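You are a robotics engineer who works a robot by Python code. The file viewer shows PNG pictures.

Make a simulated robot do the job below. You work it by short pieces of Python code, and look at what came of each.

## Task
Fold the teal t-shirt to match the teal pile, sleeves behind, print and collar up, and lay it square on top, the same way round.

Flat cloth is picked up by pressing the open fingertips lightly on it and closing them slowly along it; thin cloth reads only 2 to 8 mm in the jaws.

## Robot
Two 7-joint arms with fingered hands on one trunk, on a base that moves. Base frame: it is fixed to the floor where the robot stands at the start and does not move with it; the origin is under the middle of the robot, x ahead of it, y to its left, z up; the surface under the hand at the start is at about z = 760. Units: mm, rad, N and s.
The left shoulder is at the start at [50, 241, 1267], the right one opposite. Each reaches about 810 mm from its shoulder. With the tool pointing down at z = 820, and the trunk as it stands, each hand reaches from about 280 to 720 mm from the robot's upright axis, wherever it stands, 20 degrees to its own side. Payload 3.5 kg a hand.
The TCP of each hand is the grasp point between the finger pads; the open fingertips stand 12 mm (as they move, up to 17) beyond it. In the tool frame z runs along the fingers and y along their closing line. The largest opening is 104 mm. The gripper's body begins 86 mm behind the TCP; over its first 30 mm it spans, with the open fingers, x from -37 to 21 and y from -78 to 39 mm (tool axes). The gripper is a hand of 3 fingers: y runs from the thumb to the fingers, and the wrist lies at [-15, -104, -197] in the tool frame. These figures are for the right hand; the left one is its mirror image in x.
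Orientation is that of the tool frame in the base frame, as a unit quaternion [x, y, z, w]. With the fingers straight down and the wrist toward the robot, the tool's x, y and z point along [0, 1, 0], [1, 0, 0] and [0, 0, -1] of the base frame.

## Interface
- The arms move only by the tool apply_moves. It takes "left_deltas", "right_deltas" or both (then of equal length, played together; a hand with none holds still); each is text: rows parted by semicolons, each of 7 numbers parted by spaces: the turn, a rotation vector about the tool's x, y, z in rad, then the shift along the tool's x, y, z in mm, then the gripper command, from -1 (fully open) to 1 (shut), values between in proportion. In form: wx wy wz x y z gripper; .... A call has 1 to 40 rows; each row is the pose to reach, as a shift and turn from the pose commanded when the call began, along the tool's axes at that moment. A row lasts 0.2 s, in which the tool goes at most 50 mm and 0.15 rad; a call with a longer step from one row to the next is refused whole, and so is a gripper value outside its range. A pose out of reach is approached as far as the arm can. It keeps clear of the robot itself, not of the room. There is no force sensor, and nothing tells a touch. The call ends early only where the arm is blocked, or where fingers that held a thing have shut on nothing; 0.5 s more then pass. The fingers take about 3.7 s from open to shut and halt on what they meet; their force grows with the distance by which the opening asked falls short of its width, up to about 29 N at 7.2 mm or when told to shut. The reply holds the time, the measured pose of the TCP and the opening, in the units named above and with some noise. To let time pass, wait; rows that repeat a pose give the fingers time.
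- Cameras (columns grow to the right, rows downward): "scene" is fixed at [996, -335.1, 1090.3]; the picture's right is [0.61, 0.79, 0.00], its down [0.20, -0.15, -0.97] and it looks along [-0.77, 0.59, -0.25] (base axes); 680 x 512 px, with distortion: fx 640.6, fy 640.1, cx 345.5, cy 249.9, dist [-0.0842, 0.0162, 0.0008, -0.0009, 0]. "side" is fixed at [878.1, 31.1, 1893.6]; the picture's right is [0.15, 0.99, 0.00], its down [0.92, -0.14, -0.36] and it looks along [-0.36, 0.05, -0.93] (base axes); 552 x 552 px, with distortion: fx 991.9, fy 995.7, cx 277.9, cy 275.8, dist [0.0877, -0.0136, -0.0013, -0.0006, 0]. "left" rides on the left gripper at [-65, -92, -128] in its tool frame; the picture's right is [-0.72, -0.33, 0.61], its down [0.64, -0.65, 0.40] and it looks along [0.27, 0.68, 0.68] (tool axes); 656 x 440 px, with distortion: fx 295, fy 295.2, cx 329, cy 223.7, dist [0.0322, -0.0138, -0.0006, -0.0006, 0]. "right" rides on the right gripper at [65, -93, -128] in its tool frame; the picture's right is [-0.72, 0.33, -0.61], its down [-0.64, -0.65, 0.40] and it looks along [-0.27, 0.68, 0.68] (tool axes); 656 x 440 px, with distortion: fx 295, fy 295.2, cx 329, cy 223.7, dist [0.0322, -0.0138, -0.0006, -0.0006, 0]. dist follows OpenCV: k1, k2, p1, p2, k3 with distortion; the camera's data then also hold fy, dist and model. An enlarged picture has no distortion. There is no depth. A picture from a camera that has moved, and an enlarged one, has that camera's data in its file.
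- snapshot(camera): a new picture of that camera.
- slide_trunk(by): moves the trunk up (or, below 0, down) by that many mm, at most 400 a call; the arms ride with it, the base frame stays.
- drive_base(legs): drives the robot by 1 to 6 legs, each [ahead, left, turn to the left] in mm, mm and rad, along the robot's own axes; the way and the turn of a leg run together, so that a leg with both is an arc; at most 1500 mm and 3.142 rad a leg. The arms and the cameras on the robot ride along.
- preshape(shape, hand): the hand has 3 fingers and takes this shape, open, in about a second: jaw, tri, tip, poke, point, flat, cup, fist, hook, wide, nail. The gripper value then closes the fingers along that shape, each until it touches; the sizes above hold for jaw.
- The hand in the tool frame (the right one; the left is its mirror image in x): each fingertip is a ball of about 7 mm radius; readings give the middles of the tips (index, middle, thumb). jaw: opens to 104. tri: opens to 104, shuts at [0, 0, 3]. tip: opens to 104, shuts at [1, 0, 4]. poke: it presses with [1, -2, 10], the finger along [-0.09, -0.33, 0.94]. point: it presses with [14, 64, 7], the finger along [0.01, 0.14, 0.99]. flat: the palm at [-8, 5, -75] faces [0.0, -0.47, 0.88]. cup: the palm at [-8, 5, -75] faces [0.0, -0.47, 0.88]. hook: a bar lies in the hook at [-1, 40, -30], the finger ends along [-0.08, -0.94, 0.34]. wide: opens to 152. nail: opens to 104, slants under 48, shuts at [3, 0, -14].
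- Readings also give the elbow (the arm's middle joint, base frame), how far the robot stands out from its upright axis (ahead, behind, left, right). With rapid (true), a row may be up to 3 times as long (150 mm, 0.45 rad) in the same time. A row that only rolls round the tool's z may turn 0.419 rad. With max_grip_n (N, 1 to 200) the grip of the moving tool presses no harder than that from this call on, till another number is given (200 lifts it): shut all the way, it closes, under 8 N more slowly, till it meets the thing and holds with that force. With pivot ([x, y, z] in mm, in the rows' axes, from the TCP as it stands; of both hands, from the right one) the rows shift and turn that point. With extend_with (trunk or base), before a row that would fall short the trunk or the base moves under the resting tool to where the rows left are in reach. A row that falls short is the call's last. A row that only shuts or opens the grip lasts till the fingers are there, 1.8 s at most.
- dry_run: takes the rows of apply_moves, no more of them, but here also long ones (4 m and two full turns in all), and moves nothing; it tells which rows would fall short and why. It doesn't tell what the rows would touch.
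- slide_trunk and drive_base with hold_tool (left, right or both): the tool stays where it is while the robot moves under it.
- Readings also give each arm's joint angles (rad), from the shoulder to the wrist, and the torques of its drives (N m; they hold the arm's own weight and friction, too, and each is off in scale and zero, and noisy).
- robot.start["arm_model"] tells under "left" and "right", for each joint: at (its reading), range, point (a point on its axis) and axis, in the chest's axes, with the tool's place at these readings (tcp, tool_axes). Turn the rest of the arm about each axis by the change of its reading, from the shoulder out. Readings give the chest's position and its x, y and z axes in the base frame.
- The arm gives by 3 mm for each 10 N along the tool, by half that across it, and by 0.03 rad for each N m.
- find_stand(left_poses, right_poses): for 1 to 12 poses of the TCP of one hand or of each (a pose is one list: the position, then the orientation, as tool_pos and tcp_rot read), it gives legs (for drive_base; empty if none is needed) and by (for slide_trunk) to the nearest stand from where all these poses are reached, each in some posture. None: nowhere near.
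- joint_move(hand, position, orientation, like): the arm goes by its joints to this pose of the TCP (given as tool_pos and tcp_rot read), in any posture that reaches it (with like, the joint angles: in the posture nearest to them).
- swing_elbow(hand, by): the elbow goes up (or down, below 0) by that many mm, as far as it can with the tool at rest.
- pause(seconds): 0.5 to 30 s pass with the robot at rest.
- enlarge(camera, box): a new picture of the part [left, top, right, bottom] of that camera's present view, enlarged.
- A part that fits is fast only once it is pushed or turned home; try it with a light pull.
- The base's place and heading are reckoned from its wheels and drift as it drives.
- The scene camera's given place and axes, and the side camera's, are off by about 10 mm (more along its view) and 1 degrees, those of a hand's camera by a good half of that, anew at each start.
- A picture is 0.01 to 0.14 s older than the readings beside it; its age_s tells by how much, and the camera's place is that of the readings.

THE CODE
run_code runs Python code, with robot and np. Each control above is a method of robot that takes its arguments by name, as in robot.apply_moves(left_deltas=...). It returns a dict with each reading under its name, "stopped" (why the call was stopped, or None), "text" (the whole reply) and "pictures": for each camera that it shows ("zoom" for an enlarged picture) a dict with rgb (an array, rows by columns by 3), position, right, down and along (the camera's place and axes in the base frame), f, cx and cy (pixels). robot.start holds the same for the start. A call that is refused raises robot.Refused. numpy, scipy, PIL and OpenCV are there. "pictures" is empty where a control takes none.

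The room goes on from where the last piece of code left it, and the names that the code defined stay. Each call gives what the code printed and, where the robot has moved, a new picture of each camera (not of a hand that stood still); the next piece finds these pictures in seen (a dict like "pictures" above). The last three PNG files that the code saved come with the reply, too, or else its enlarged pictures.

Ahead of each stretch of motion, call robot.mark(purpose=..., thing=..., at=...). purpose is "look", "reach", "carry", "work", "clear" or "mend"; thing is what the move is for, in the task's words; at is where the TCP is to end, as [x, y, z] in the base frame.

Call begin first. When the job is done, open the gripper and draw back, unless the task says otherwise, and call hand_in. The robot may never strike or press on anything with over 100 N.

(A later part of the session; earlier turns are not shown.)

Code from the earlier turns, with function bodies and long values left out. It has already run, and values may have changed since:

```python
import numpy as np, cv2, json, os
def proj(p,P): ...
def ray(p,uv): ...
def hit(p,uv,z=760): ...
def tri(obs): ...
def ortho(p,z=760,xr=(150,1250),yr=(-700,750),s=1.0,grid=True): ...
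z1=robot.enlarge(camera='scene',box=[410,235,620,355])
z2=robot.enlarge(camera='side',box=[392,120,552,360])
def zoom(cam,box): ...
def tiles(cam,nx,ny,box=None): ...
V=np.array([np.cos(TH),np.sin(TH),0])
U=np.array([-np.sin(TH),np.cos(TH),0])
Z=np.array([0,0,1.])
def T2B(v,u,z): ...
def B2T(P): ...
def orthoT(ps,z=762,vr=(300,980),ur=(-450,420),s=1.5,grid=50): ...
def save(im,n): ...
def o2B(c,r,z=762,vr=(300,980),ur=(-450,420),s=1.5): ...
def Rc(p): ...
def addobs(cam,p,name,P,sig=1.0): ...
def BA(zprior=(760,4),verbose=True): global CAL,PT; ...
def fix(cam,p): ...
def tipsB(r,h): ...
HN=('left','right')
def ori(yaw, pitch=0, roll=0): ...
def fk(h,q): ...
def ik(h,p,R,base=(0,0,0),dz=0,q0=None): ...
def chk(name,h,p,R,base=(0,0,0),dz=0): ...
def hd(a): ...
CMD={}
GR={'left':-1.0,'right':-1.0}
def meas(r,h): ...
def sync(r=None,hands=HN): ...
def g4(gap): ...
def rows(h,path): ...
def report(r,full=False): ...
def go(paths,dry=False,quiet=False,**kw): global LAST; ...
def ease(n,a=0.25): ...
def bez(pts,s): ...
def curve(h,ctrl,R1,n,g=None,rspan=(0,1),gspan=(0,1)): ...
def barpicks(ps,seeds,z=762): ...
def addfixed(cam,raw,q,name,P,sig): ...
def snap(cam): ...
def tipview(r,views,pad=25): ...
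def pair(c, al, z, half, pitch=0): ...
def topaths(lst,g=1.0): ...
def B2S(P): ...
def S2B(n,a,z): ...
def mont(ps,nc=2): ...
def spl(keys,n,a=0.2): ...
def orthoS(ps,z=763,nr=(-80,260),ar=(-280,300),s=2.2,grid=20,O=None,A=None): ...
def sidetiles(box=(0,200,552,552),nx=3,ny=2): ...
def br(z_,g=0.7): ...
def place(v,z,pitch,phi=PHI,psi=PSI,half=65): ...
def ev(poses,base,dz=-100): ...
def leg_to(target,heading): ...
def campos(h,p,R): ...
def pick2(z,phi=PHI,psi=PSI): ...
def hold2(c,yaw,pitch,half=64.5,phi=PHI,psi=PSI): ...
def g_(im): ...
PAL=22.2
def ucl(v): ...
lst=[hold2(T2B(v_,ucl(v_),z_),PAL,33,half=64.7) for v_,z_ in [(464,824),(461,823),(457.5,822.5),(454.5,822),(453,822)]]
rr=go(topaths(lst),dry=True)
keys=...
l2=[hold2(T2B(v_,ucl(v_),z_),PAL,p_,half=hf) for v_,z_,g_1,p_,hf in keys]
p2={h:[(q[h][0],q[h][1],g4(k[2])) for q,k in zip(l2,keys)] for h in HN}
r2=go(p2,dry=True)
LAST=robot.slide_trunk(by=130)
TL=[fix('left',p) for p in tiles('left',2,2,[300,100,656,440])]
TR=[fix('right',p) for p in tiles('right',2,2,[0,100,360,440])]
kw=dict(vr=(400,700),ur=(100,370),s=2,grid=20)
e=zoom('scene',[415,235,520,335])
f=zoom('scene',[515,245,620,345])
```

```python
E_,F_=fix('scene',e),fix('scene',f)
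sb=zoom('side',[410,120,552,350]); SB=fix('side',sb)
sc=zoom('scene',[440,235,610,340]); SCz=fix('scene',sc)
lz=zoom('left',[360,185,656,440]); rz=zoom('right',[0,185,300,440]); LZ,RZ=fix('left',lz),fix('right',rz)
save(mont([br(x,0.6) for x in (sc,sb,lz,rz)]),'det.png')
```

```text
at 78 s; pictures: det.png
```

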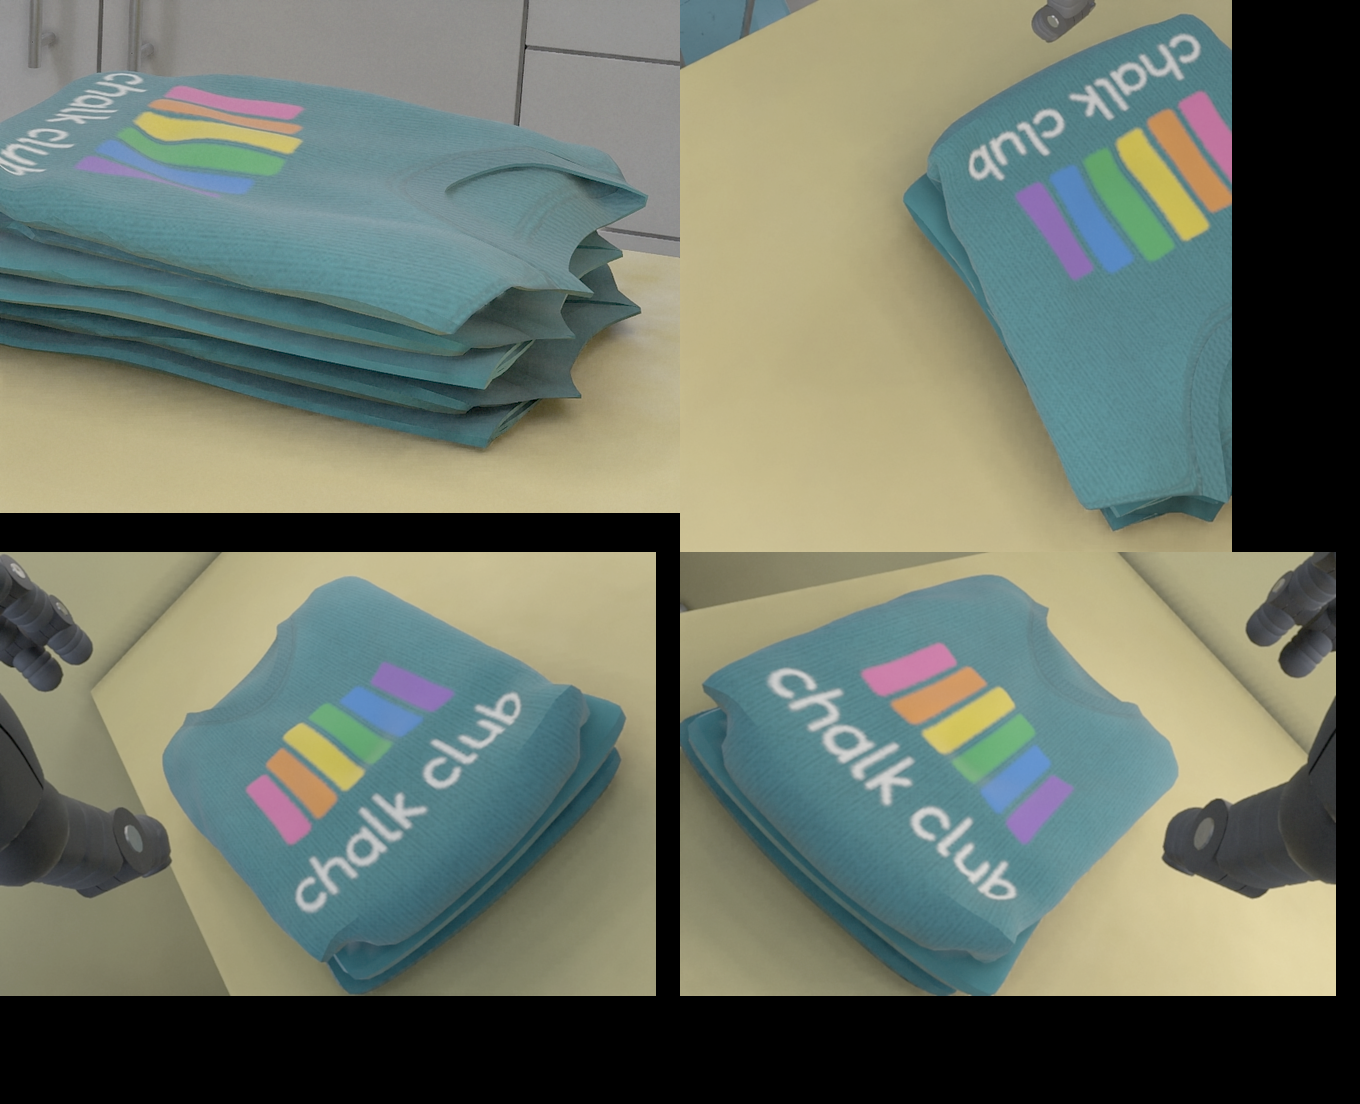

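```python
def curve3(p1,pts1,p2,poly2,zr=(780,835)):
    poly=np.array(poly2,float); dense=np.vstack([np.linspace(poly[i],poly[i+1],60) for i in range(len(poly)-1)])
    for uv in pts1:
        zs=np.arange(zr[0],zr[1],0.25); X=np.array([hit(p1,uv,z) for z in zs]); q=proj(p2,X)
        dd=np.min(np.linalg.norm(q[:,None]-dense[None],axis=2),1); i=dd.argmin(); print(uv,B2T(X[i]).round(1),round(dd[i],1))
sil=[(946-680,205),(975-680,275),(1000-680,330),(1030-680,390),(1058-680,448),(1080-680,500),(1088-680,510)]
print('right rim (true frame)'); curve3(SCz,[(452,332),(380,312),(300,292),(220,272),(140,253),(60,228)],SB,sil)
print('pile top shirt corner',B2T(tri([(SCz,(462,353)),(SB,(1103-680,510))])[0]).round(1), 'hem',B2T(tri([(SCz,(485,388)),(SB,(1113-680,517))])[0]).round(1))
for n_,o in dict(colL=[(LZ,(187,714-552)),(RZ,(1047-680,608-552))],colR=[(LZ,(279,625-552)),(RZ,(1137-680,704-552))],pinkTL=[(LZ,(247,788-552)),(RZ,(945-680,644-552))],purpTR=[(LZ,(384,662-552)),(RZ,(1073-680,789-552))],cornL=[(LZ,(325,961-552)),(RZ,(703-680,685-552))]).items():
    X,e_=tri(o); print(n_,'told',B2T(X).round(1),e_)
silR=[(720-680,670-552),(780-680,640-552),(850-680,607-552),(900-680,590-552),(950-680,579-552),(985-680,575-552),(1003-680,578-552),(1025-680,595-552)]
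print('left rim (told)'); curve3(LZ,[(164,760-552),(168,787-552),(190,820-552),(220,853-552),(260,898-552)],RZ,silR,(770,850))
for z_ in (800,810): print(z_,[B2T(hit(LZ,uv,z_)).round()[:2] for uv in [(164,760-552),(168,787-552),(190,820-552),(220,853-552),(260,898-552)]])
for z_ in (800,810): print(z_,[B2T(hit(RZ,uv,z_)).round()[:2] for uv in [(1170-680,742-552),(1178-680,772-552),(1160-680,800-552),(1120-680,838-552),(1070-680,885-552)]])
print('left shoulder top from scene',[B2T(hit(SCz,(608,153),z_)).round() for z_ in (805,810,815,820)])
```

```text
right rim (true frame)
(452, 332) [638.  119.9 806.8] 0.5
(380, 312) [614.3 123.  808.2] 0.3
(300, 292) [586.8 127.1 809. ] 0.3
(220, 272) [558.3 130.8 810. ] 0.6
(140, 253) [528.7 134.4 810.8] 0.4
(60, 228) [497.1 139.7 813.2] 0.7
pile top shirt corner [640.  130.2 796.4] hem [644.7 137.6 783.2]
colL told [654.8 293.9 814.8] [array([-0.1, -0. ]), array([-0.1,  0.1])]
colR told [650.8 189.6 816.4] [array([-1.1, -1. ]), array([-1.2,  1. ])]
pinkTL told [534.9 290.1 828. ] [array([-1.1, -1.1]), array([-1.4,  1.1])]
purpTR told [533.4 180.2 825. ] [array([-0.4, -0.3]), array([-0.4,  0.5])]
cornL told [432.7 309.4 827.5] [array([-1.4, -1.5]), array([-2. ,  1.3])]
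left rim (told)
(164, 208) [624.7 329.8 820. ] 0.0
(168, 235) [613.1 341.7 808.2] 0.2
(190, 268) [552.4 333.3 824.2] 0.3
(220, 301) [502.2 322.4 838. ] 0.3
(260, 346) [468.8 317.3 834.2] 0.3
800 [array([653., 336.]), array([624., 345.]), array([580., 342.]), array([540., 335.]), array([497., 327.])]
810 [array([639., 333.]), array([611., 341.]), array([569., 338.]), array([530., 331.]), array([489., 324.])]
800 [array([675., 146.]), array([654., 126.]), array([614., 126.]), array([560., 135.]), array([511., 143.])]
810 [array([660., 148.]), array([640., 129.]), array([601., 129.]), array([550., 137.]), array([502., 145.])]
left shoulder top from scene [array([639., 359., 805.]), array([642., 341., 810.]), array([645., 323., 815.]), array([648., 305., 820.])]
at 78 s; pictures: none, as the robot has not moved
```

```python
def sides(v,half,z,uc=235,psi=8,phi=0,pitch=0): return hold2(T2B(v,uc,z),PAL,pitch,half=half,phi=phi,psi=psi)
s0=sides(590,132,810)
paths={}
for h in HN:
    sg=1 if h=='left' else -1
    paths[h]=curve(h,[s0[h][0]+150*Z+sg*10*U-40*V,s0[h][0]+sg*22*U+10*Z,s0[h][0]],s0[h][1],15,g4(50),rspan=(0,0.75),gspan=(0,0.4))
    for hf in (127,121,115,109,103,97,92,87,84,83):
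        q=sides(590,hf,809.7)[h]; paths[h].append((q[0],q[1],g4(50)))
print([B2T(p[0]).round().tolist() for p in paths['right']])
rr=go(paths,dry=True)
if 'every row is in reach' in rr['text']:
    robot.mark(purpose='work',thing='teal t-shirt',at=list(paths['right'][-1][0].round(0)))
    r=go(paths)
    a=zoom('scene',[410,190,640,355]); b=zoom('side',[400,130,552,370]); c=zoom('left',[250,60,656,440]); d=zoom('right',[0,60,400,440])
    save(mont([br(x,0.6) for x in (a,b,c,d)]),'det.png')
```

```text
[[445.0, 162.0, 981.0], [456.0, 155.0, 978.0], [470.0, 146.0, 972.0], [487.0, 137.0, 964.0], [502.0, 127.0, 954.0], [517.0, 119.0, 943.0], [531.0, 112.0, 929.0], [544.0, 106.0, 914.0], [556.0, 100.0, 898.0], [566.0, 97.0, 880.0], [576.0, 94.0, 862.0], [584.0, 93.0, 843.0], [590.0, 95.0, 826.0], [593.0, 99.0, 814.0], [594.0, 103.0, 810.0], [594.0, 108.0, 810.0], [594.0, 114.0, 810.0], [593.0, 120.0, 810.0], [593.0, 126.0, 810.0], [593.0, 132.0, 810.0], [593.0, 138.0, 810.0], [593.0, 143.0, 810.0], [593.0, 148.0, 810.0], [592.0, 151.0, 810.0], [592.0, 152.0, 810.0]]
every row is in reach
left fingertips at the last pose, as now bent (base frame): [[476.0, 512.0, 807.0], [470.0, 527.0, 805.0], [402.0, 488.0, 807.0]]
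right fingertips at the last pose, as now bent (base frame): [[535.0, 369.0, 807.0], [541.0, 353.0, 804.0], [465.0, 334.0, 807.0]]
t 83.7 stopped None base [-15.7, 135.6, 0.468] chest [2.6, 141.7, 1298.4]
left vuz [588.4 325.4 811.6] err [0.9 7.5 1.9] [-0.012  0.012 -0.02 ] gap 50.3 tips [[-5.5, 32.4, 5.0], [10.7, 31.9, 4.4], [0.6, -33.0, 2.5]] tipz [807.7 806.2 808.7]
    tq [9.34, -7.71, 1.14, 6.56, 1.61, 1.59, 0.07] q [0.726, 0.316, -0.923, 1.105, 0.396, -0.78, 0.717]
right vuz [594. 143. 811.] err [ 1.5 -9.   1.3] [-0.011 -0.013  0.025] gap 49.6 tips [[5.3, 31.9, 4.6], [-10.9, 31.8, 4.8], [0.3, -33.0, 2.9]] tipz [807.3 805.1 807.9]
    tq [9.68, -11.35, -0.99, 7.59, 1.69, 2.47, 0.22] q [0.682, 0.066, -0.873, 1.051, 0.04, -0.944, 1.011]
at 84 s; pictures: scene, right, left, side, det.png
```

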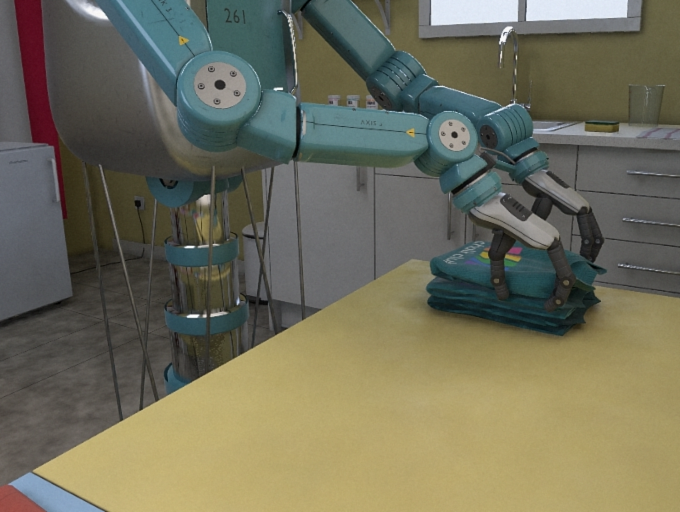

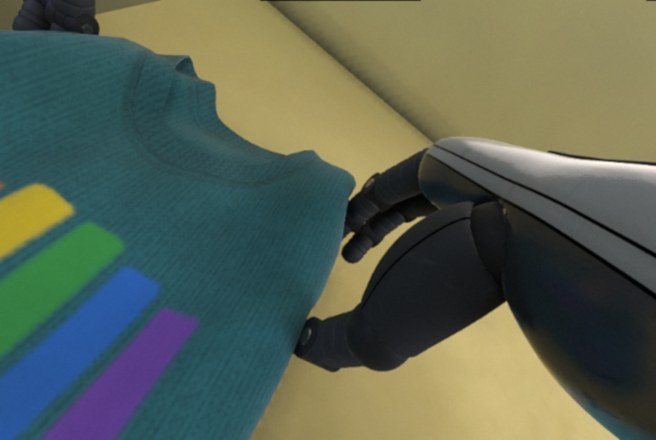

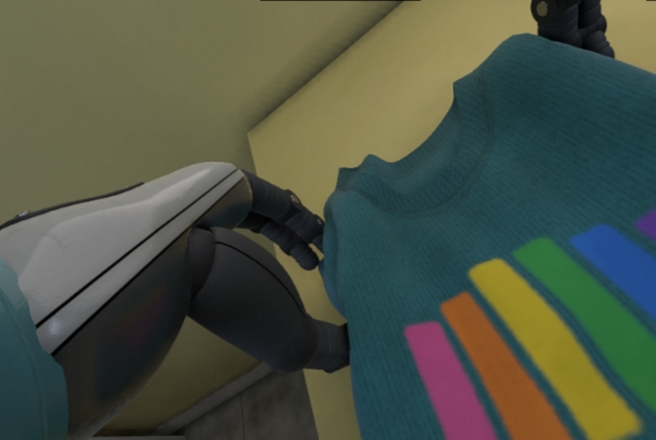

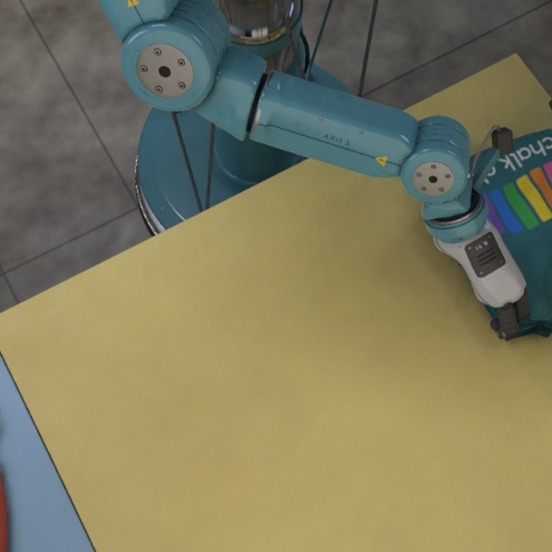

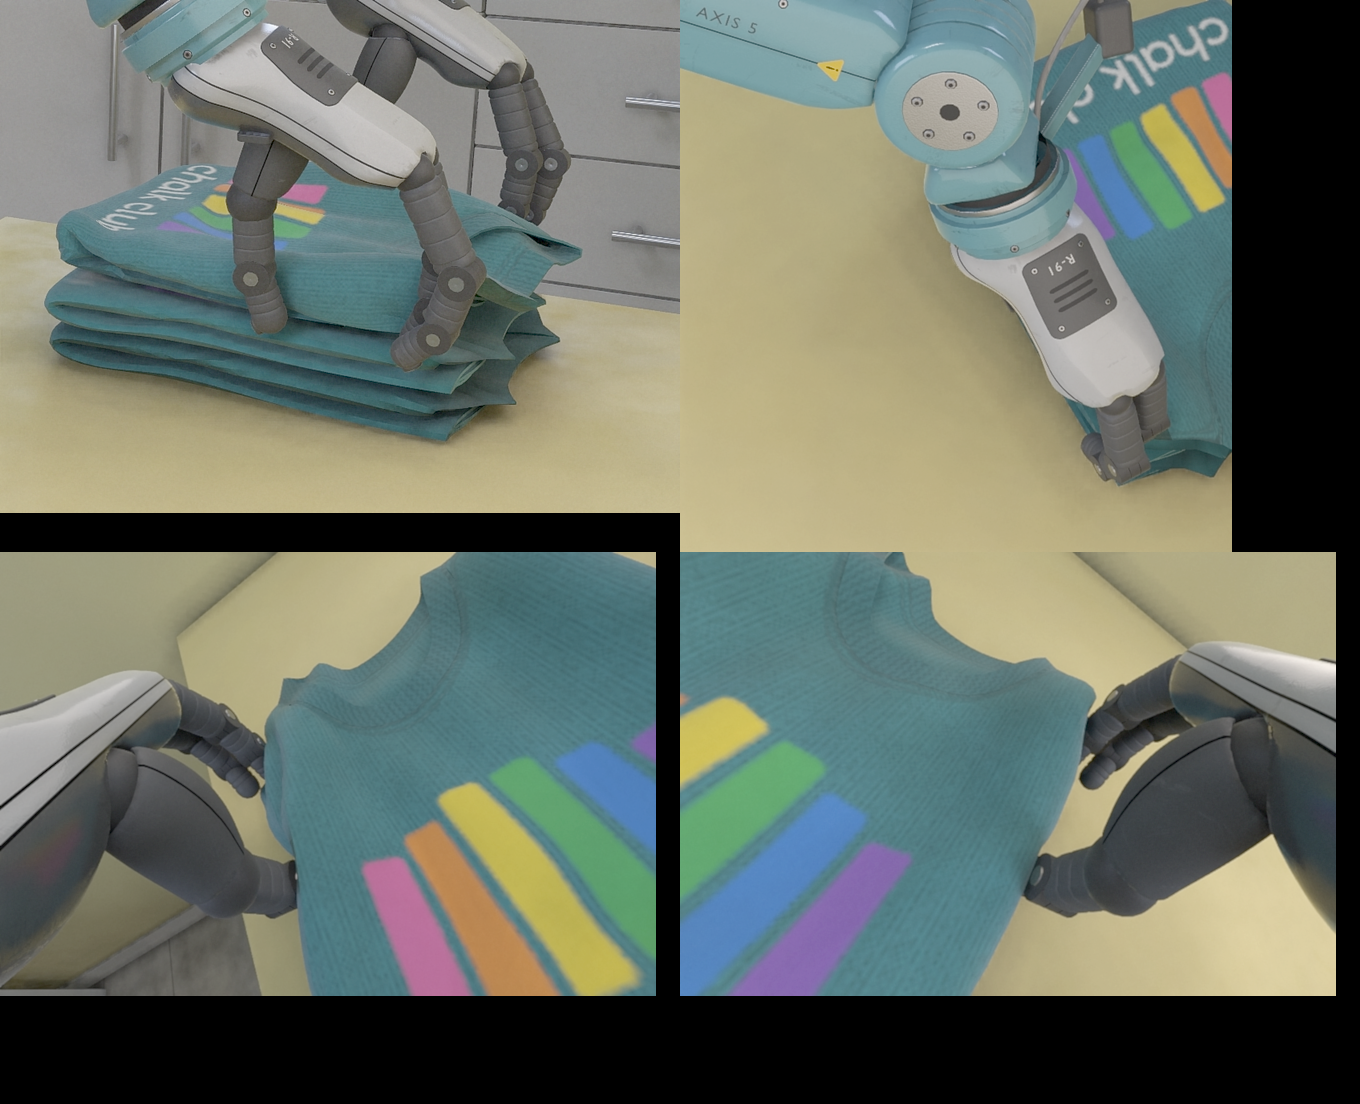

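```python
lst=[sides(590,hf,z_) for hf,z_ in [(87,810),(92,810.5),(97,811),(103,811.5),(110,812),(117,813),(123,814),(127,815)]]
robot.mark(purpose='clear',thing='teal t-shirt',at=list(lst[-1]['right'][0].round(0)))
r=go(topaths(lst,g4(50)))
a=zoom('scene',[410,190,640,355]); b=zoom('side',[400,130,552,370])
save(mont([br(x,0.6) for x in (a,b)]),'det.png')
LC=fix('left',snap('left')); RC=fix('right',snap('right'))
kw=dict(vr=(400,700),ur=(100,370),s=2,grid=20)
save(g_(np.hstack([orthoT(LC,z=812,**kw),orthoT(RC,z=812,**kw),orthoT(sidetiles((390,100,552,370),1,2),z=812,**kw)])),'pile.png')
```

```text
t 86.2 stopped None base [-15.7, 135.6, 0.468] chest [3.2, 142.5, 1298.0]
left vuz [585.8 362.1 815.6] err [-0.4  0.1  0.6] [-0.004 -0.002 -0.003] gap 50.3 tips [[-5.9, 32.6, 4.1], [10.7, 31.9, 4.4], [0.6, -33.0, 2.5]] tipz [812.5 809.8 812.9]
    tq [11.74, 1.04, 4.1, 3.25, -0.18, 0.62, -0.07] q [0.726, 0.405, -0.909, 1.133, 0.52, -0.749, 0.614]
right vuz [592.6 108.  815.7] err [-1.1 -0.1  0.7] [-0.001  0.003  0.007] gap 49.8 tips [[5.8, 32.0, 3.6], [-10.9, 31.8, 4.8], [0.3, -33.0, 2.9]] tipz [813.  809.4 812.9]
    tq [11.21, -0.6, 2.54, 4.67, -0.09, 0.42, 0.06] q [0.656, 0.194, -0.873, 1.185, 0.138, -0.951, 0.962]
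at 86 s; pictures: scene, right, left, side, det.png, pile.png
```

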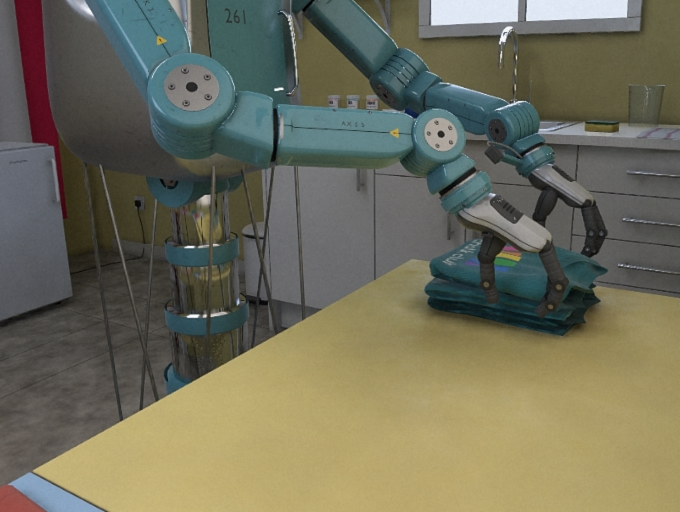

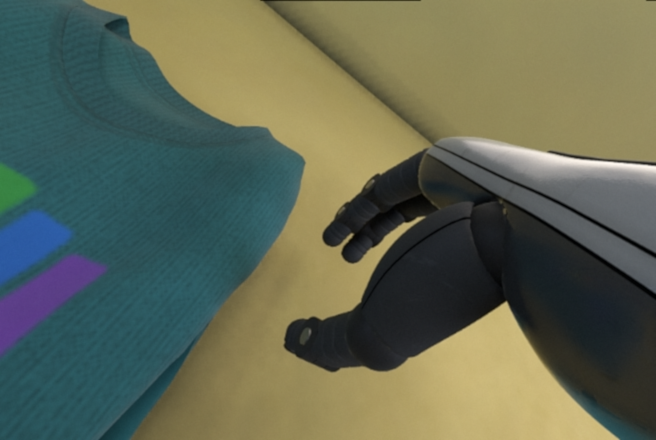

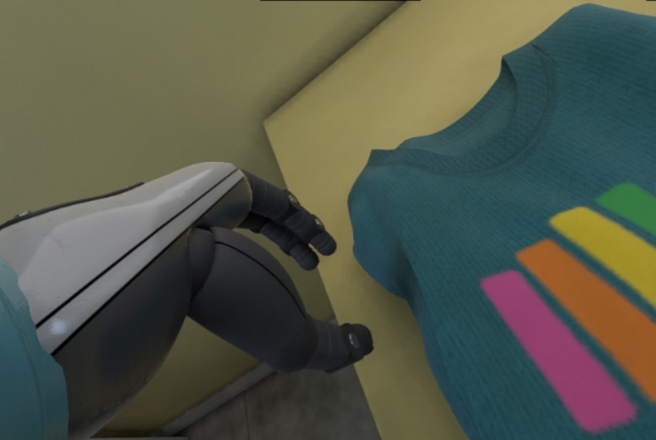

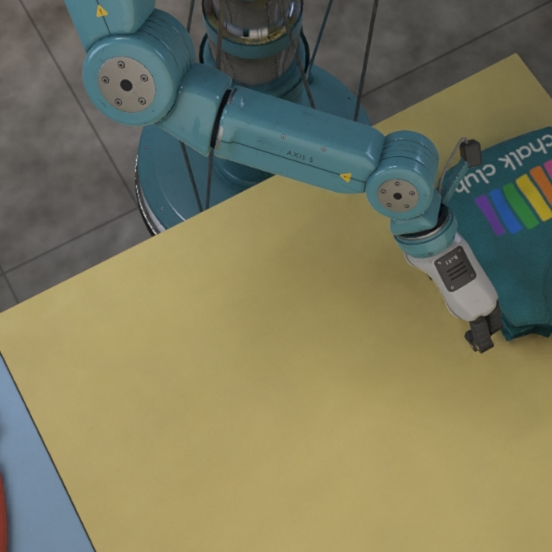

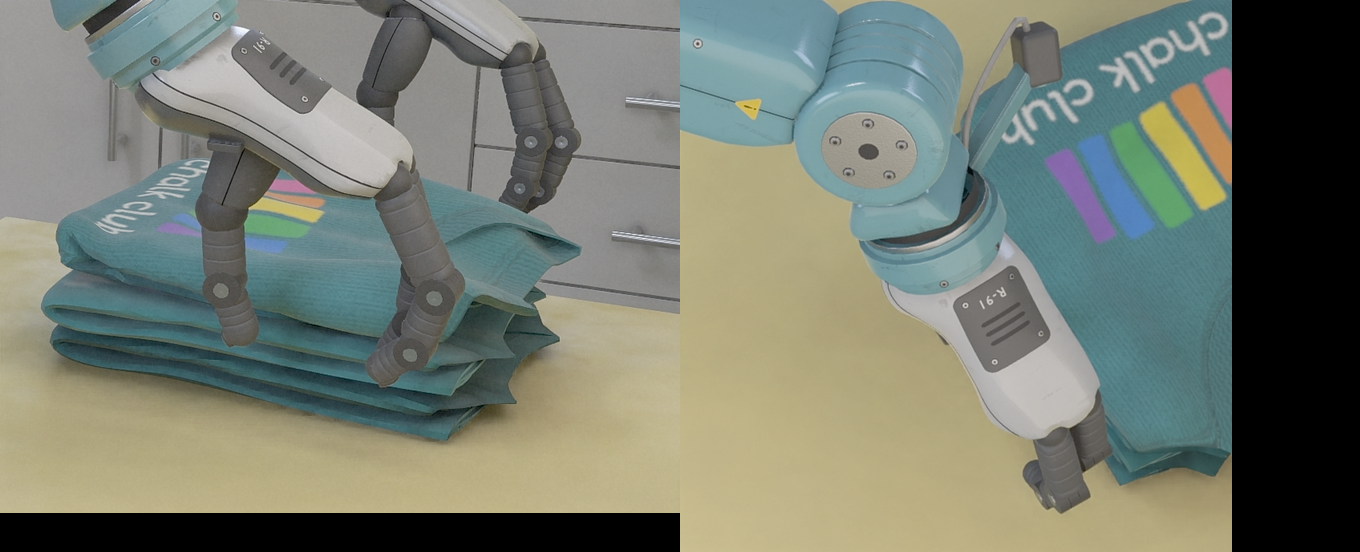

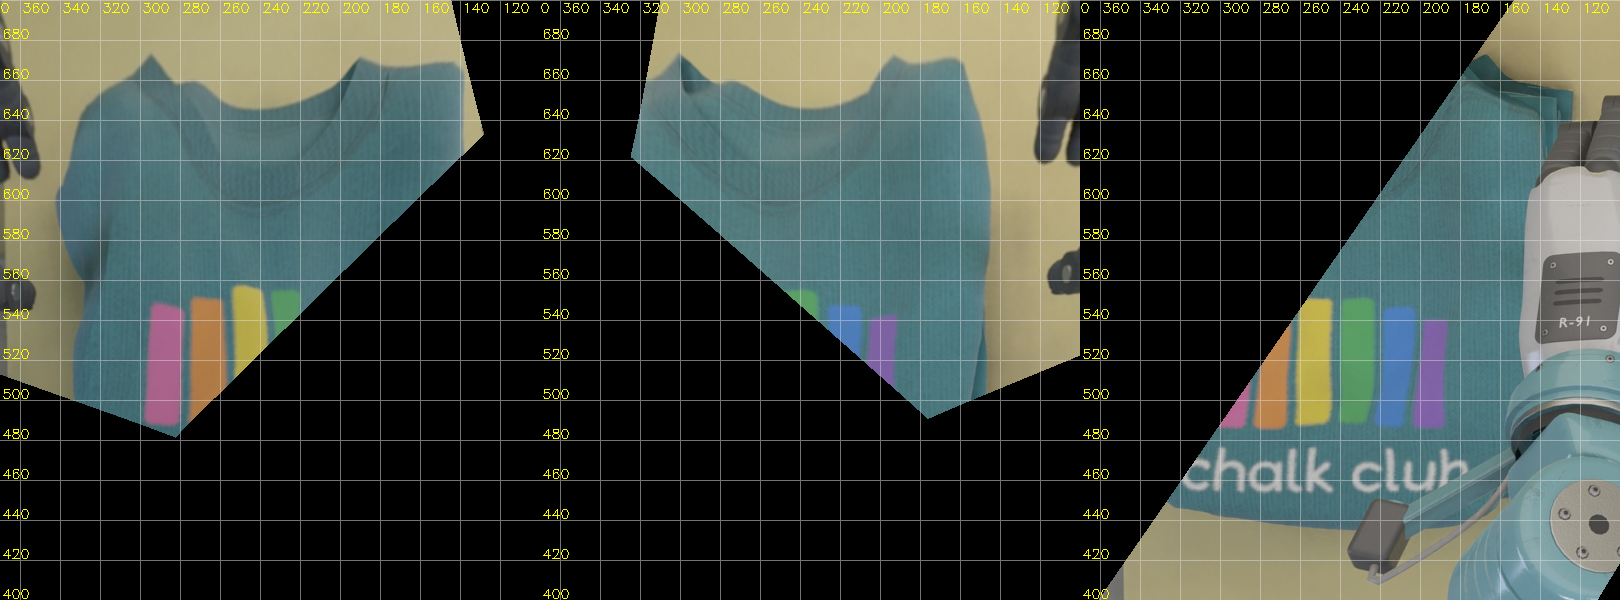

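```python
c=zoom('left',[300,120,520,440]); d=zoom('right',[80,90,360,440])
n1=zoom('scene',[410,235,620,355]); n2=zoom('side',[392,120,552,360])
old=z1['pictures']['zoom']
ov=n1['rgb'].copy(); ed=cv2.Canny(cv2.GaussianBlur(br(old,0.6),(3,3),0),30,70)>0; ov=br(n1,0.6); ov[ed]=(255,0,0)
ov2=br(n2,0.6); ed=cv2.Canny(cv2.GaussianBlur(br(z2['pictures']['zoom'],0.6),(3,3),0),30,70)>0; ov2[ed]=(255,0,0)
save(mont([br(c,0.55),br(d,0.55),ov,ov2]),'det.png')
```

```text
at 86 s; pictures: det.png
```

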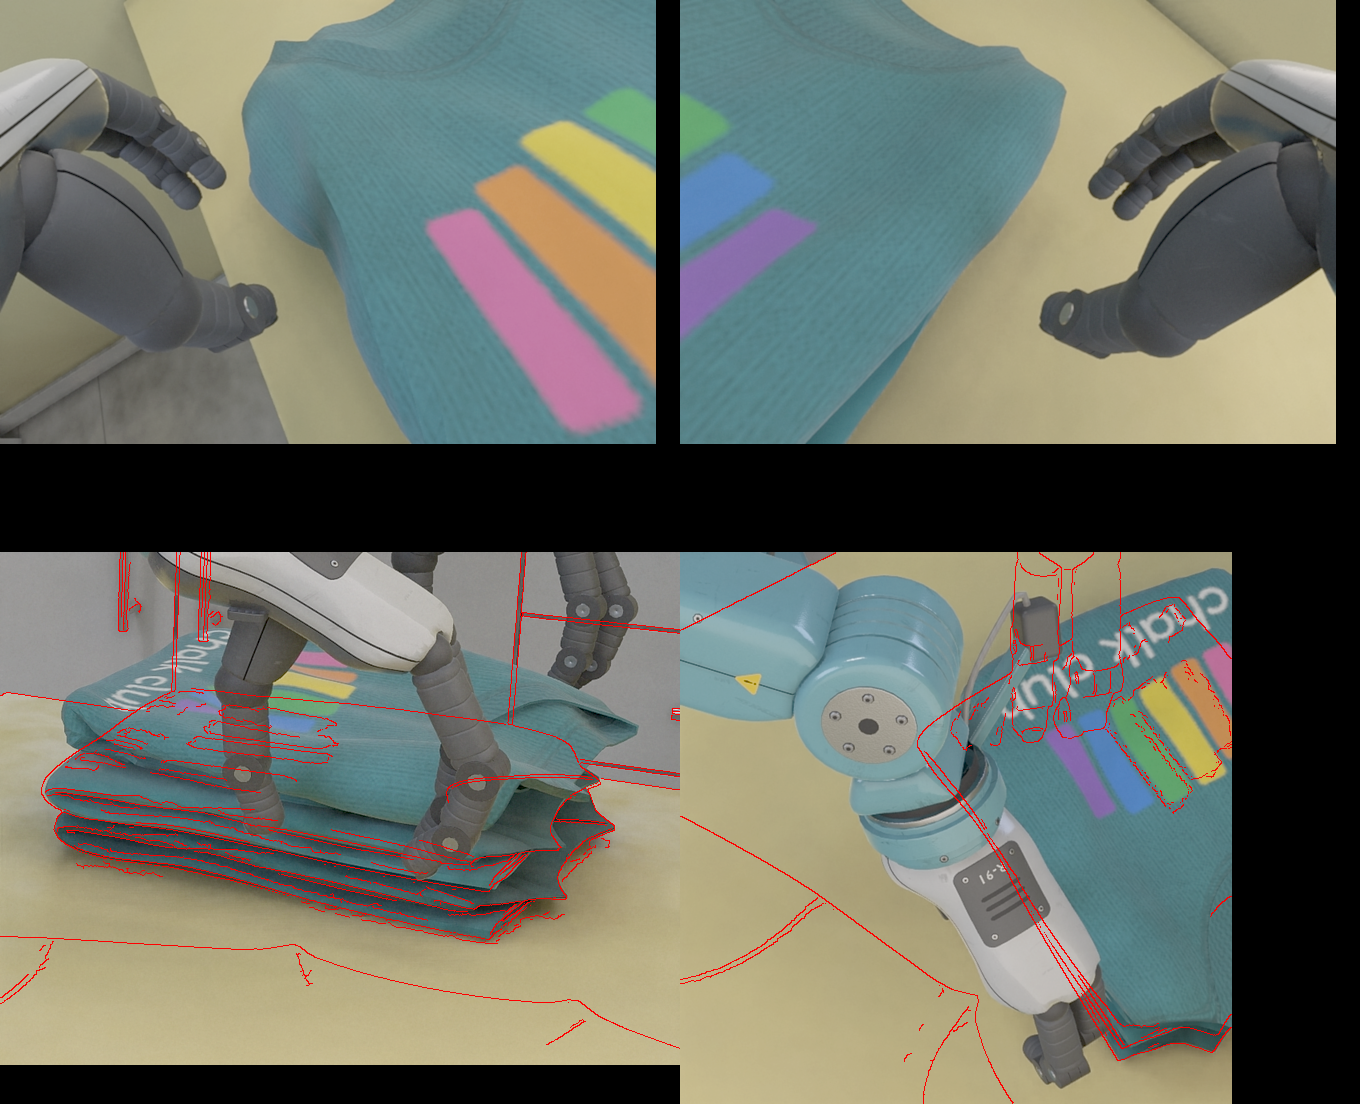

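```python
RL=ori(20.0,0,-3); RR=CMD['right'][1]; n=14
pl=curve('left',[T2B(552,366,816.5),T2B(550,355,816.5),T2B(550,329,816.5)],RL,n,g4(86),rspan=(0,0.5),gspan=(0,0.5))
pr=curve('right',[T2B(593,133,816)],RR,n)
paths={'left':pl,'right':pr}
print([B2T(p[0]).round().tolist() for p in pl])
rr=go(paths,dry=True)
if 'every row is in reach' in rr['text']:
    robot.mark(purpose='work',thing='teal t-shirt',at=list(pl[-1][0].round(0)))
    r=go(paths)
    a=zoom('scene',[410,190,640,355]); b=zoom('side',[400,110,552,350]); c=zoom('left',[250,60,656,440]); d=zoom('right',[0,60,400,440])
    save(mont([br(x,0.6) for x in (a,b,c,d)]),'det.png')
```

```text
[[585.0, 362.0, 815.0], [581.0, 362.0, 815.0], [576.0, 363.0, 815.0], [571.0, 363.0, 816.0], [566.0, 362.0, 816.0], [561.0, 361.0, 816.0], [557.0, 358.0, 816.0], [553.0, 354.0, 816.0], [552.0, 349.0, 816.0], [551.0, 344.0, 816.0], [550.0, 339.0, 816.0], [550.0, 334.0, 816.0], [550.0, 331.0, 816.0], [550.0, 329.0, 816.0]]
every row is in reach
left fingertips at the last pose, as now bent (base frame): [[432.0, 505.0, 813.0], [426.0, 521.0, 812.0], [369.0, 489.0, 814.0]]
right fingertips at the last pose, as now bent (base frame): [[536.0, 349.0, 813.0], [542.0, 334.0, 811.0], [478.0, 319.0, 813.0]]
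t 89.5 stopped None base [-15.7, 135.6, 0.468] chest [3.2, 142.4, 1298.2]
left vuz [549.5 329.2 817.3] err [-0.5  0.2  0.8] [-0.    -0.004 -0.005] gap 86.0 tips [[-5.2, 50.3, 4.0], [11.2, 50.1, 3.9], [-0.2, -50.7, 3.2]] tipz [813.6 812.8 814.1]
    tq [10.73, 0.08, 4.39, 3.88, -0.25, 0.49, -0.04] q [0.656, 0.419, -0.956, 1.347, 0.326, -0.902, 0.763]
right vuz [592.6 132.1 816.5] err [-0.4 -0.9  0.5] [-0.001  0.003  0.007] gap 49.8 tips [[5.8, 32.0, 3.6], [-10.9, 31.8, 4.8], [0.3, -33.0, 2.9]] tipz [813.8 810.2 813.7]
    tq [11.45, -1.79, 2.03, 4.53, -0.15, 0.41, 0.08] q [0.675, 0.126, -0.88, 1.126, 0.101, -0.953, 0.983]
at 90 s; pictures: scene, right, left, side, det.png
```

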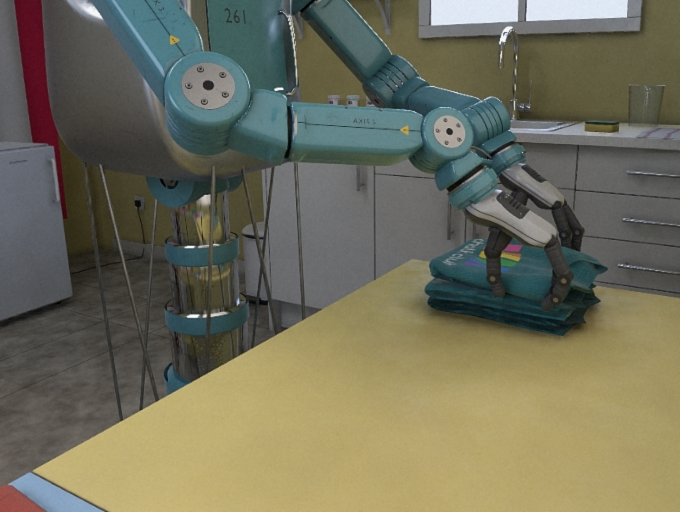

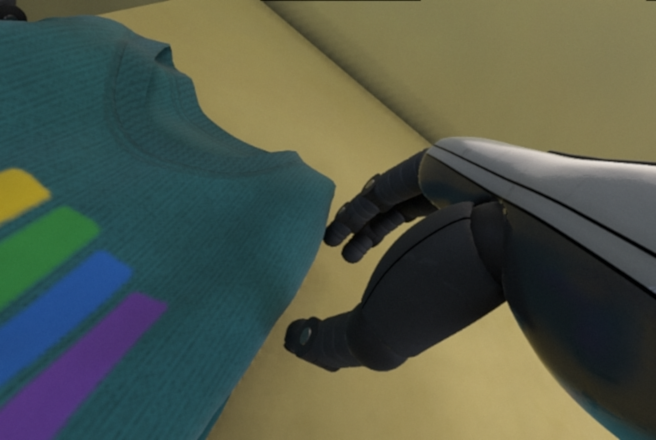

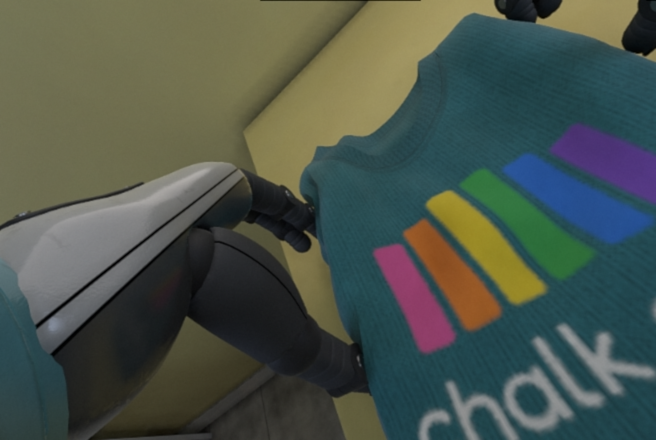

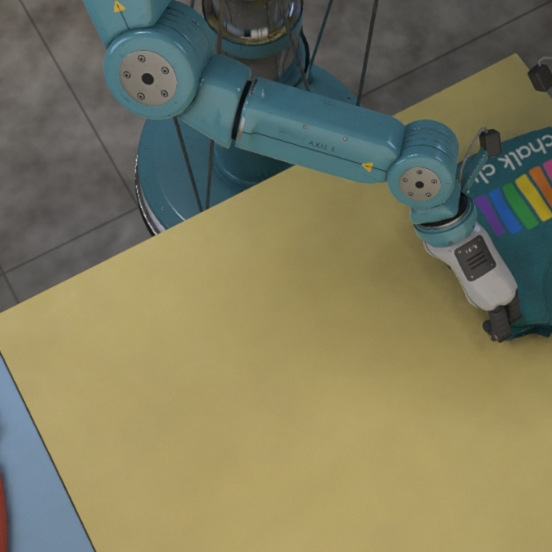

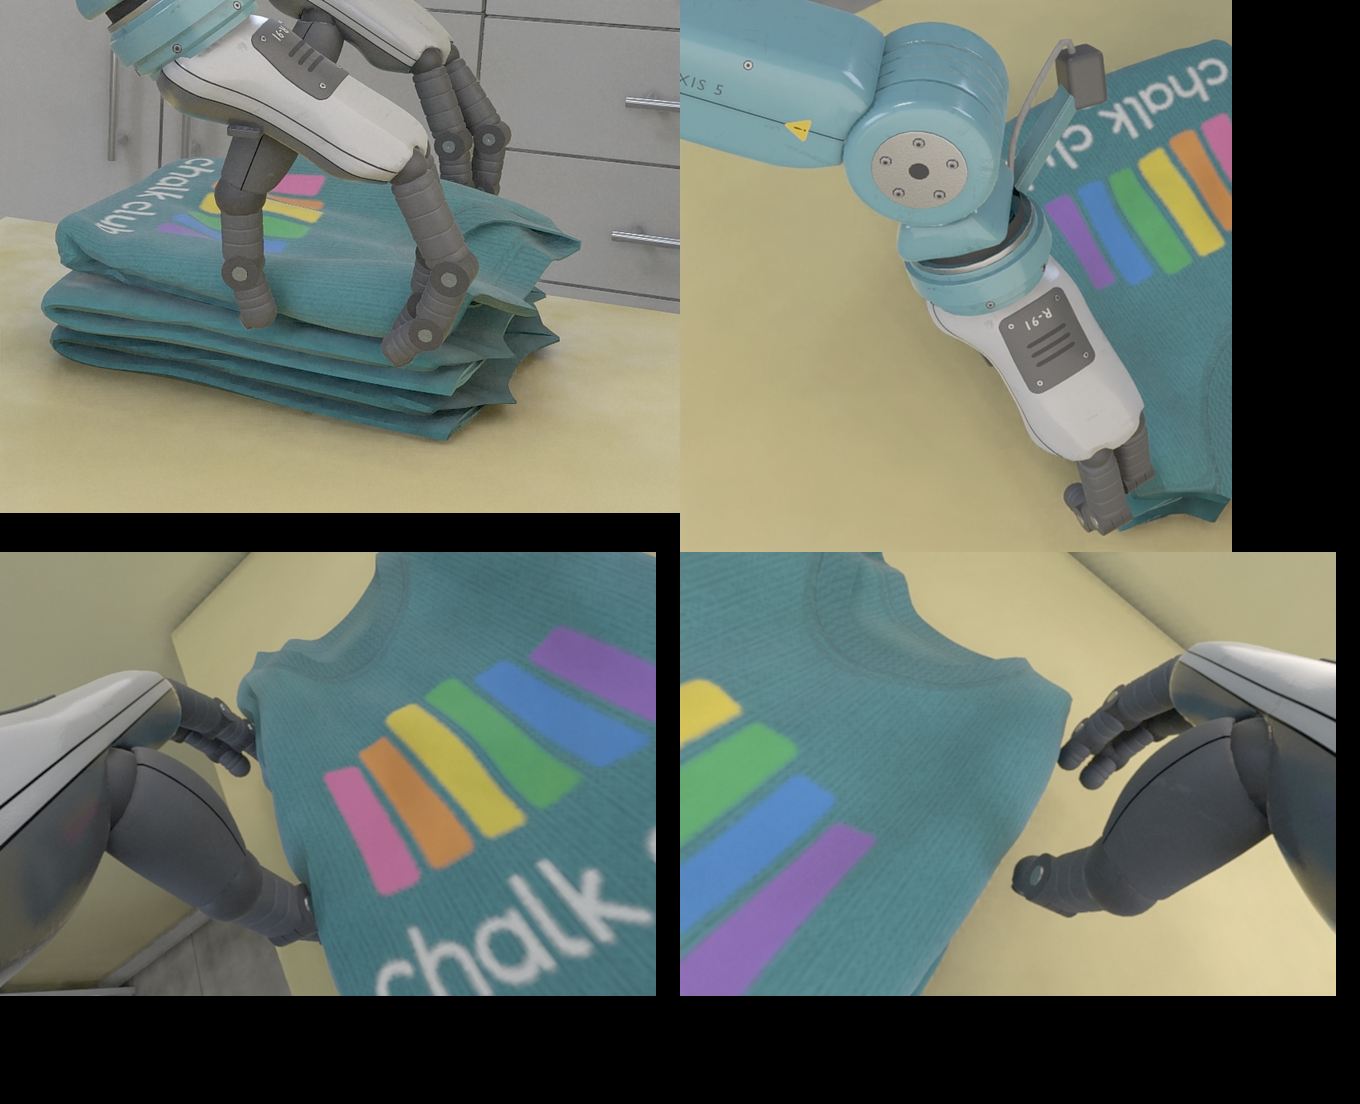

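```python
pl=[(T2B(550,u_,816.5),RL,GR['left']) for u_ in (326.5,323,320,317.5,316)]
robot.mark(purpose='work',thing='teal t-shirt',at=list(pl[-1][0].round(0)))
r=go({'left':pl})
a=zoom('scene',[410,190,640,355]); b=zoom('side',[400,110,552,350]); c=zoom('left',[250,60,656,440]); d=zoom('right',[0,60,400,440])
save(mont([br(x,0.6) for x in (a,b,c,d)]),'det.png')
```

```text
t 91.0 stopped None base [-15.7, 135.6, 0.468] chest [3.3, 142.4, 1298.2]
left vuz [549.9 316.1 817.5] err [-0.1  0.1  1. ] [-0.    -0.004 -0.005] gap 86.0 tips [[-5.2, 50.3, 4.0], [11.2, 50.1, 3.9], [-0.2, -50.7, 3.2]] tipz [813.8 813.  814.3]
    tq [10.67, -0.07, 3.87, 3.42, -0.22, 0.47, -0.02] q [0.656, 0.389, -0.96, 1.342, 0.302, -0.918, 0.778]
right vuz [592.6 132.  816.5] err [-0.4 -1.   0.5] [-0.001  0.003  0.007] gap 49.8 tips [[5.8, 32.0, 3.6], [-10.9, 31.8, 4.8], [0.3, -33.0, 2.9]] tipz [813.8 810.2 813.7]
    tq [11.83, -1.63, 2.05, 4.82, -0.14, 0.43, 0.07] q [0.675, 0.126, -0.88, 1.126, 0.101, -0.953, 0.983]
at 91 s; pictures: scene, left, side, det.png
```

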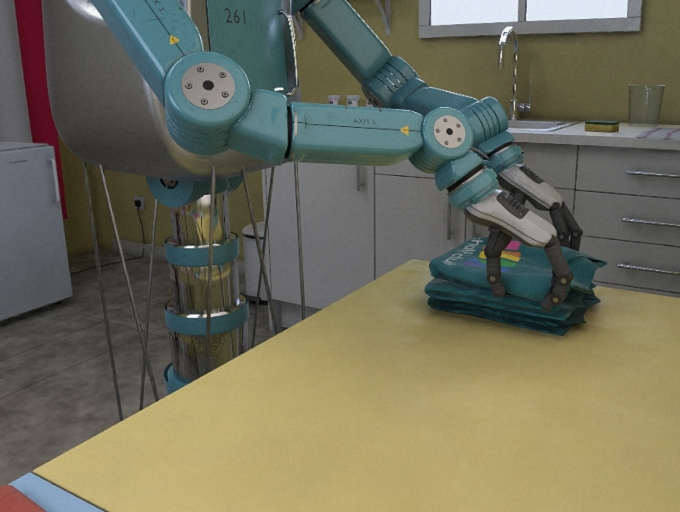

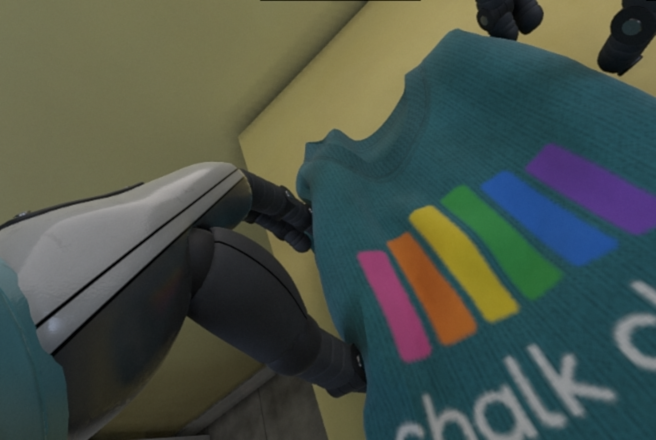

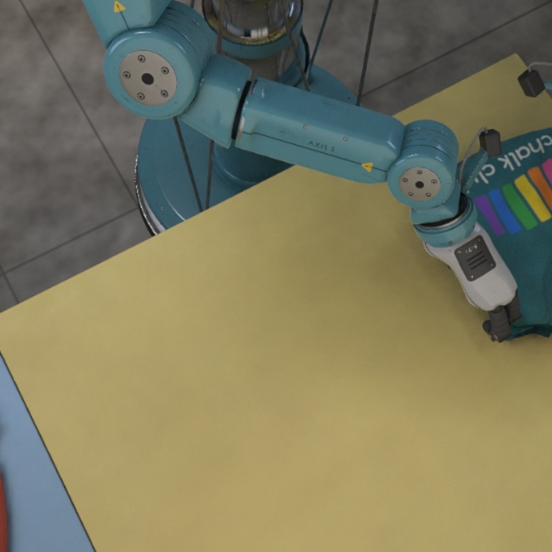

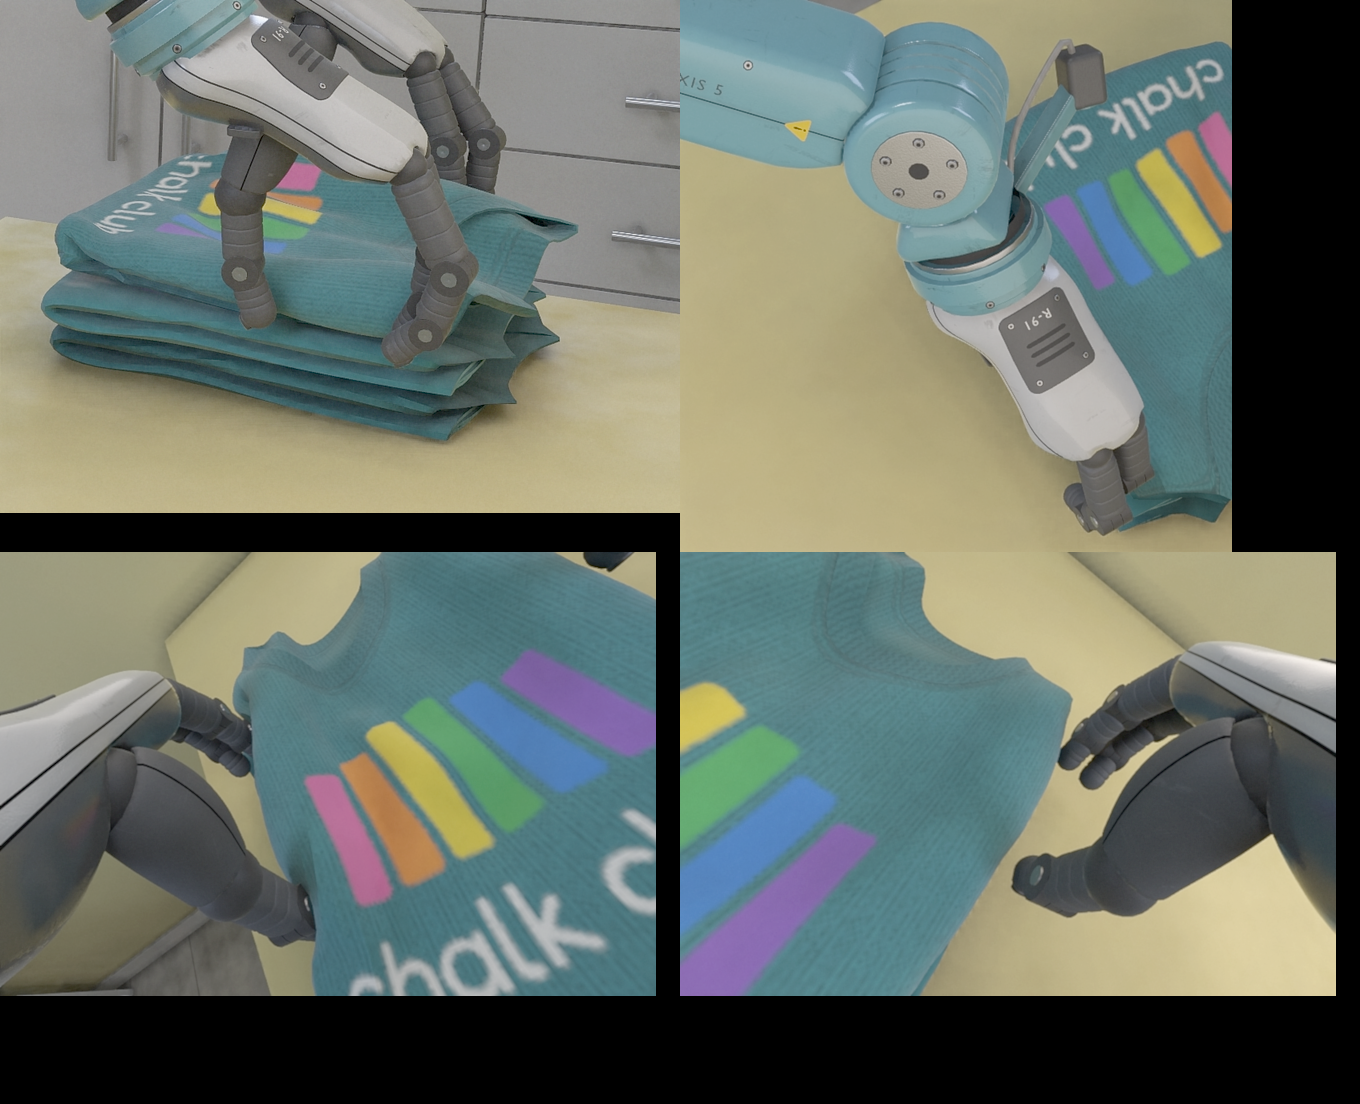

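```python
fin=hold2(T2B(470,235,990),PAL,8,half=95,phi=6,psi=4)
paths={}
for h in HN:
    sg=1 if h=='left' else -1; p0=CMD[h][0]; R0=CMD[h][1]
    out=42 if h=='left' else 22
    first=[(p0+sg*out*s*U+1.5*s*Z,R0,GR[h]) for s in (0.1,0.25,0.45,0.7,1.0)]
    keep=CMD[h]; CMD[h]=(first[-1][0],R0)
    rest=curve(h,[first[-1][0]+sg*18*U+8*Z,first[-1][0]+sg*8*U+110*Z,fin[h][0]],fin[h][1],13,-1.0,rspan=(0.3,1),gspan=(0.1,1)); CMD[h]=keep
    paths[h]=first+rest
rr=go(paths,dry=True)
if 'every row is in reach' in rr['text']:
    robot.mark(purpose='clear',thing='teal t-shirt',at=list(fin['right'][0].round(0)))
    r=go(paths)
    TL=[fix('left',p) for p in tiles('left',2,2,[300,60,656,440])]; TR=[fix('right',p) for p in tiles('right',2,2,[0,60,360,440])]
    kw=dict(vr=(400,700),ur=(100,370),s=2,grid=20)
    save(g_(np.hstack([orthoT(TL,z=818,**kw),orthoT(TR,z=818,**kw),orthoT(sidetiles((390,100,552,370),1,2),z=818,**kw)])),'pile.png')
    e=zoom('scene',[415,230,520,335]); f=zoom('scene',[515,240,620,345]); save(mont([br(e,0.6),br(f,0.6)]),'det.png')
```

```text
every row is in reach
left fingertips at the last pose, as now bent (base frame): [[372.0, 480.0, 994.0], [367.0, 496.0, 993.0], [274.0, 458.0, 981.0]]
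right fingertips at the last pose, as now bent (base frame): [[419.0, 317.0, 991.0], [427.0, 302.0, 990.0], [365.0, 281.0, 983.0]]
t 95.2 stopped None base [-15.7, 135.6, 0.468] chest [3.4, 142.4, 1297.8]
left vuz [466.7 330.  990.2] err [-0.4  0.1  0.2] [ 0.005  0.003 -0.005] gap 97.4 tips [[-7.0, 57.9, 3.2], [10.5, 59.6, 3.6], [0.2, -59.2, 0.2]] tipz [995.1 994.1 982.1]
    tq [8.73, 2.25, 4.97, 3.19, -0.45, 0.46, 0.04] q [0.618, 0.74, -0.846, 2.187, 0.374, -1.326, 0.894]
right vuz [472.7 139.9 990.2] err [-0.1 -0.1  0.2] [ 0.006 -0.001  0.002] gap 102.3 tips [[6.5, 59.4, 2.8], [-10.8, 58.3, 4.5], [0.0, -59.6, 3.3]] tipz [995.7 992.9 979. ]
    tq [9.55, -1.72, 2.94, 4.01, -0.3, 0.33, 0.09] q [0.625, 0.281, -0.972, 2.079, 0.005, -1.672, 1.011]
at 97 s; pictures: scene, right, left, side, pile.png, det.png
```

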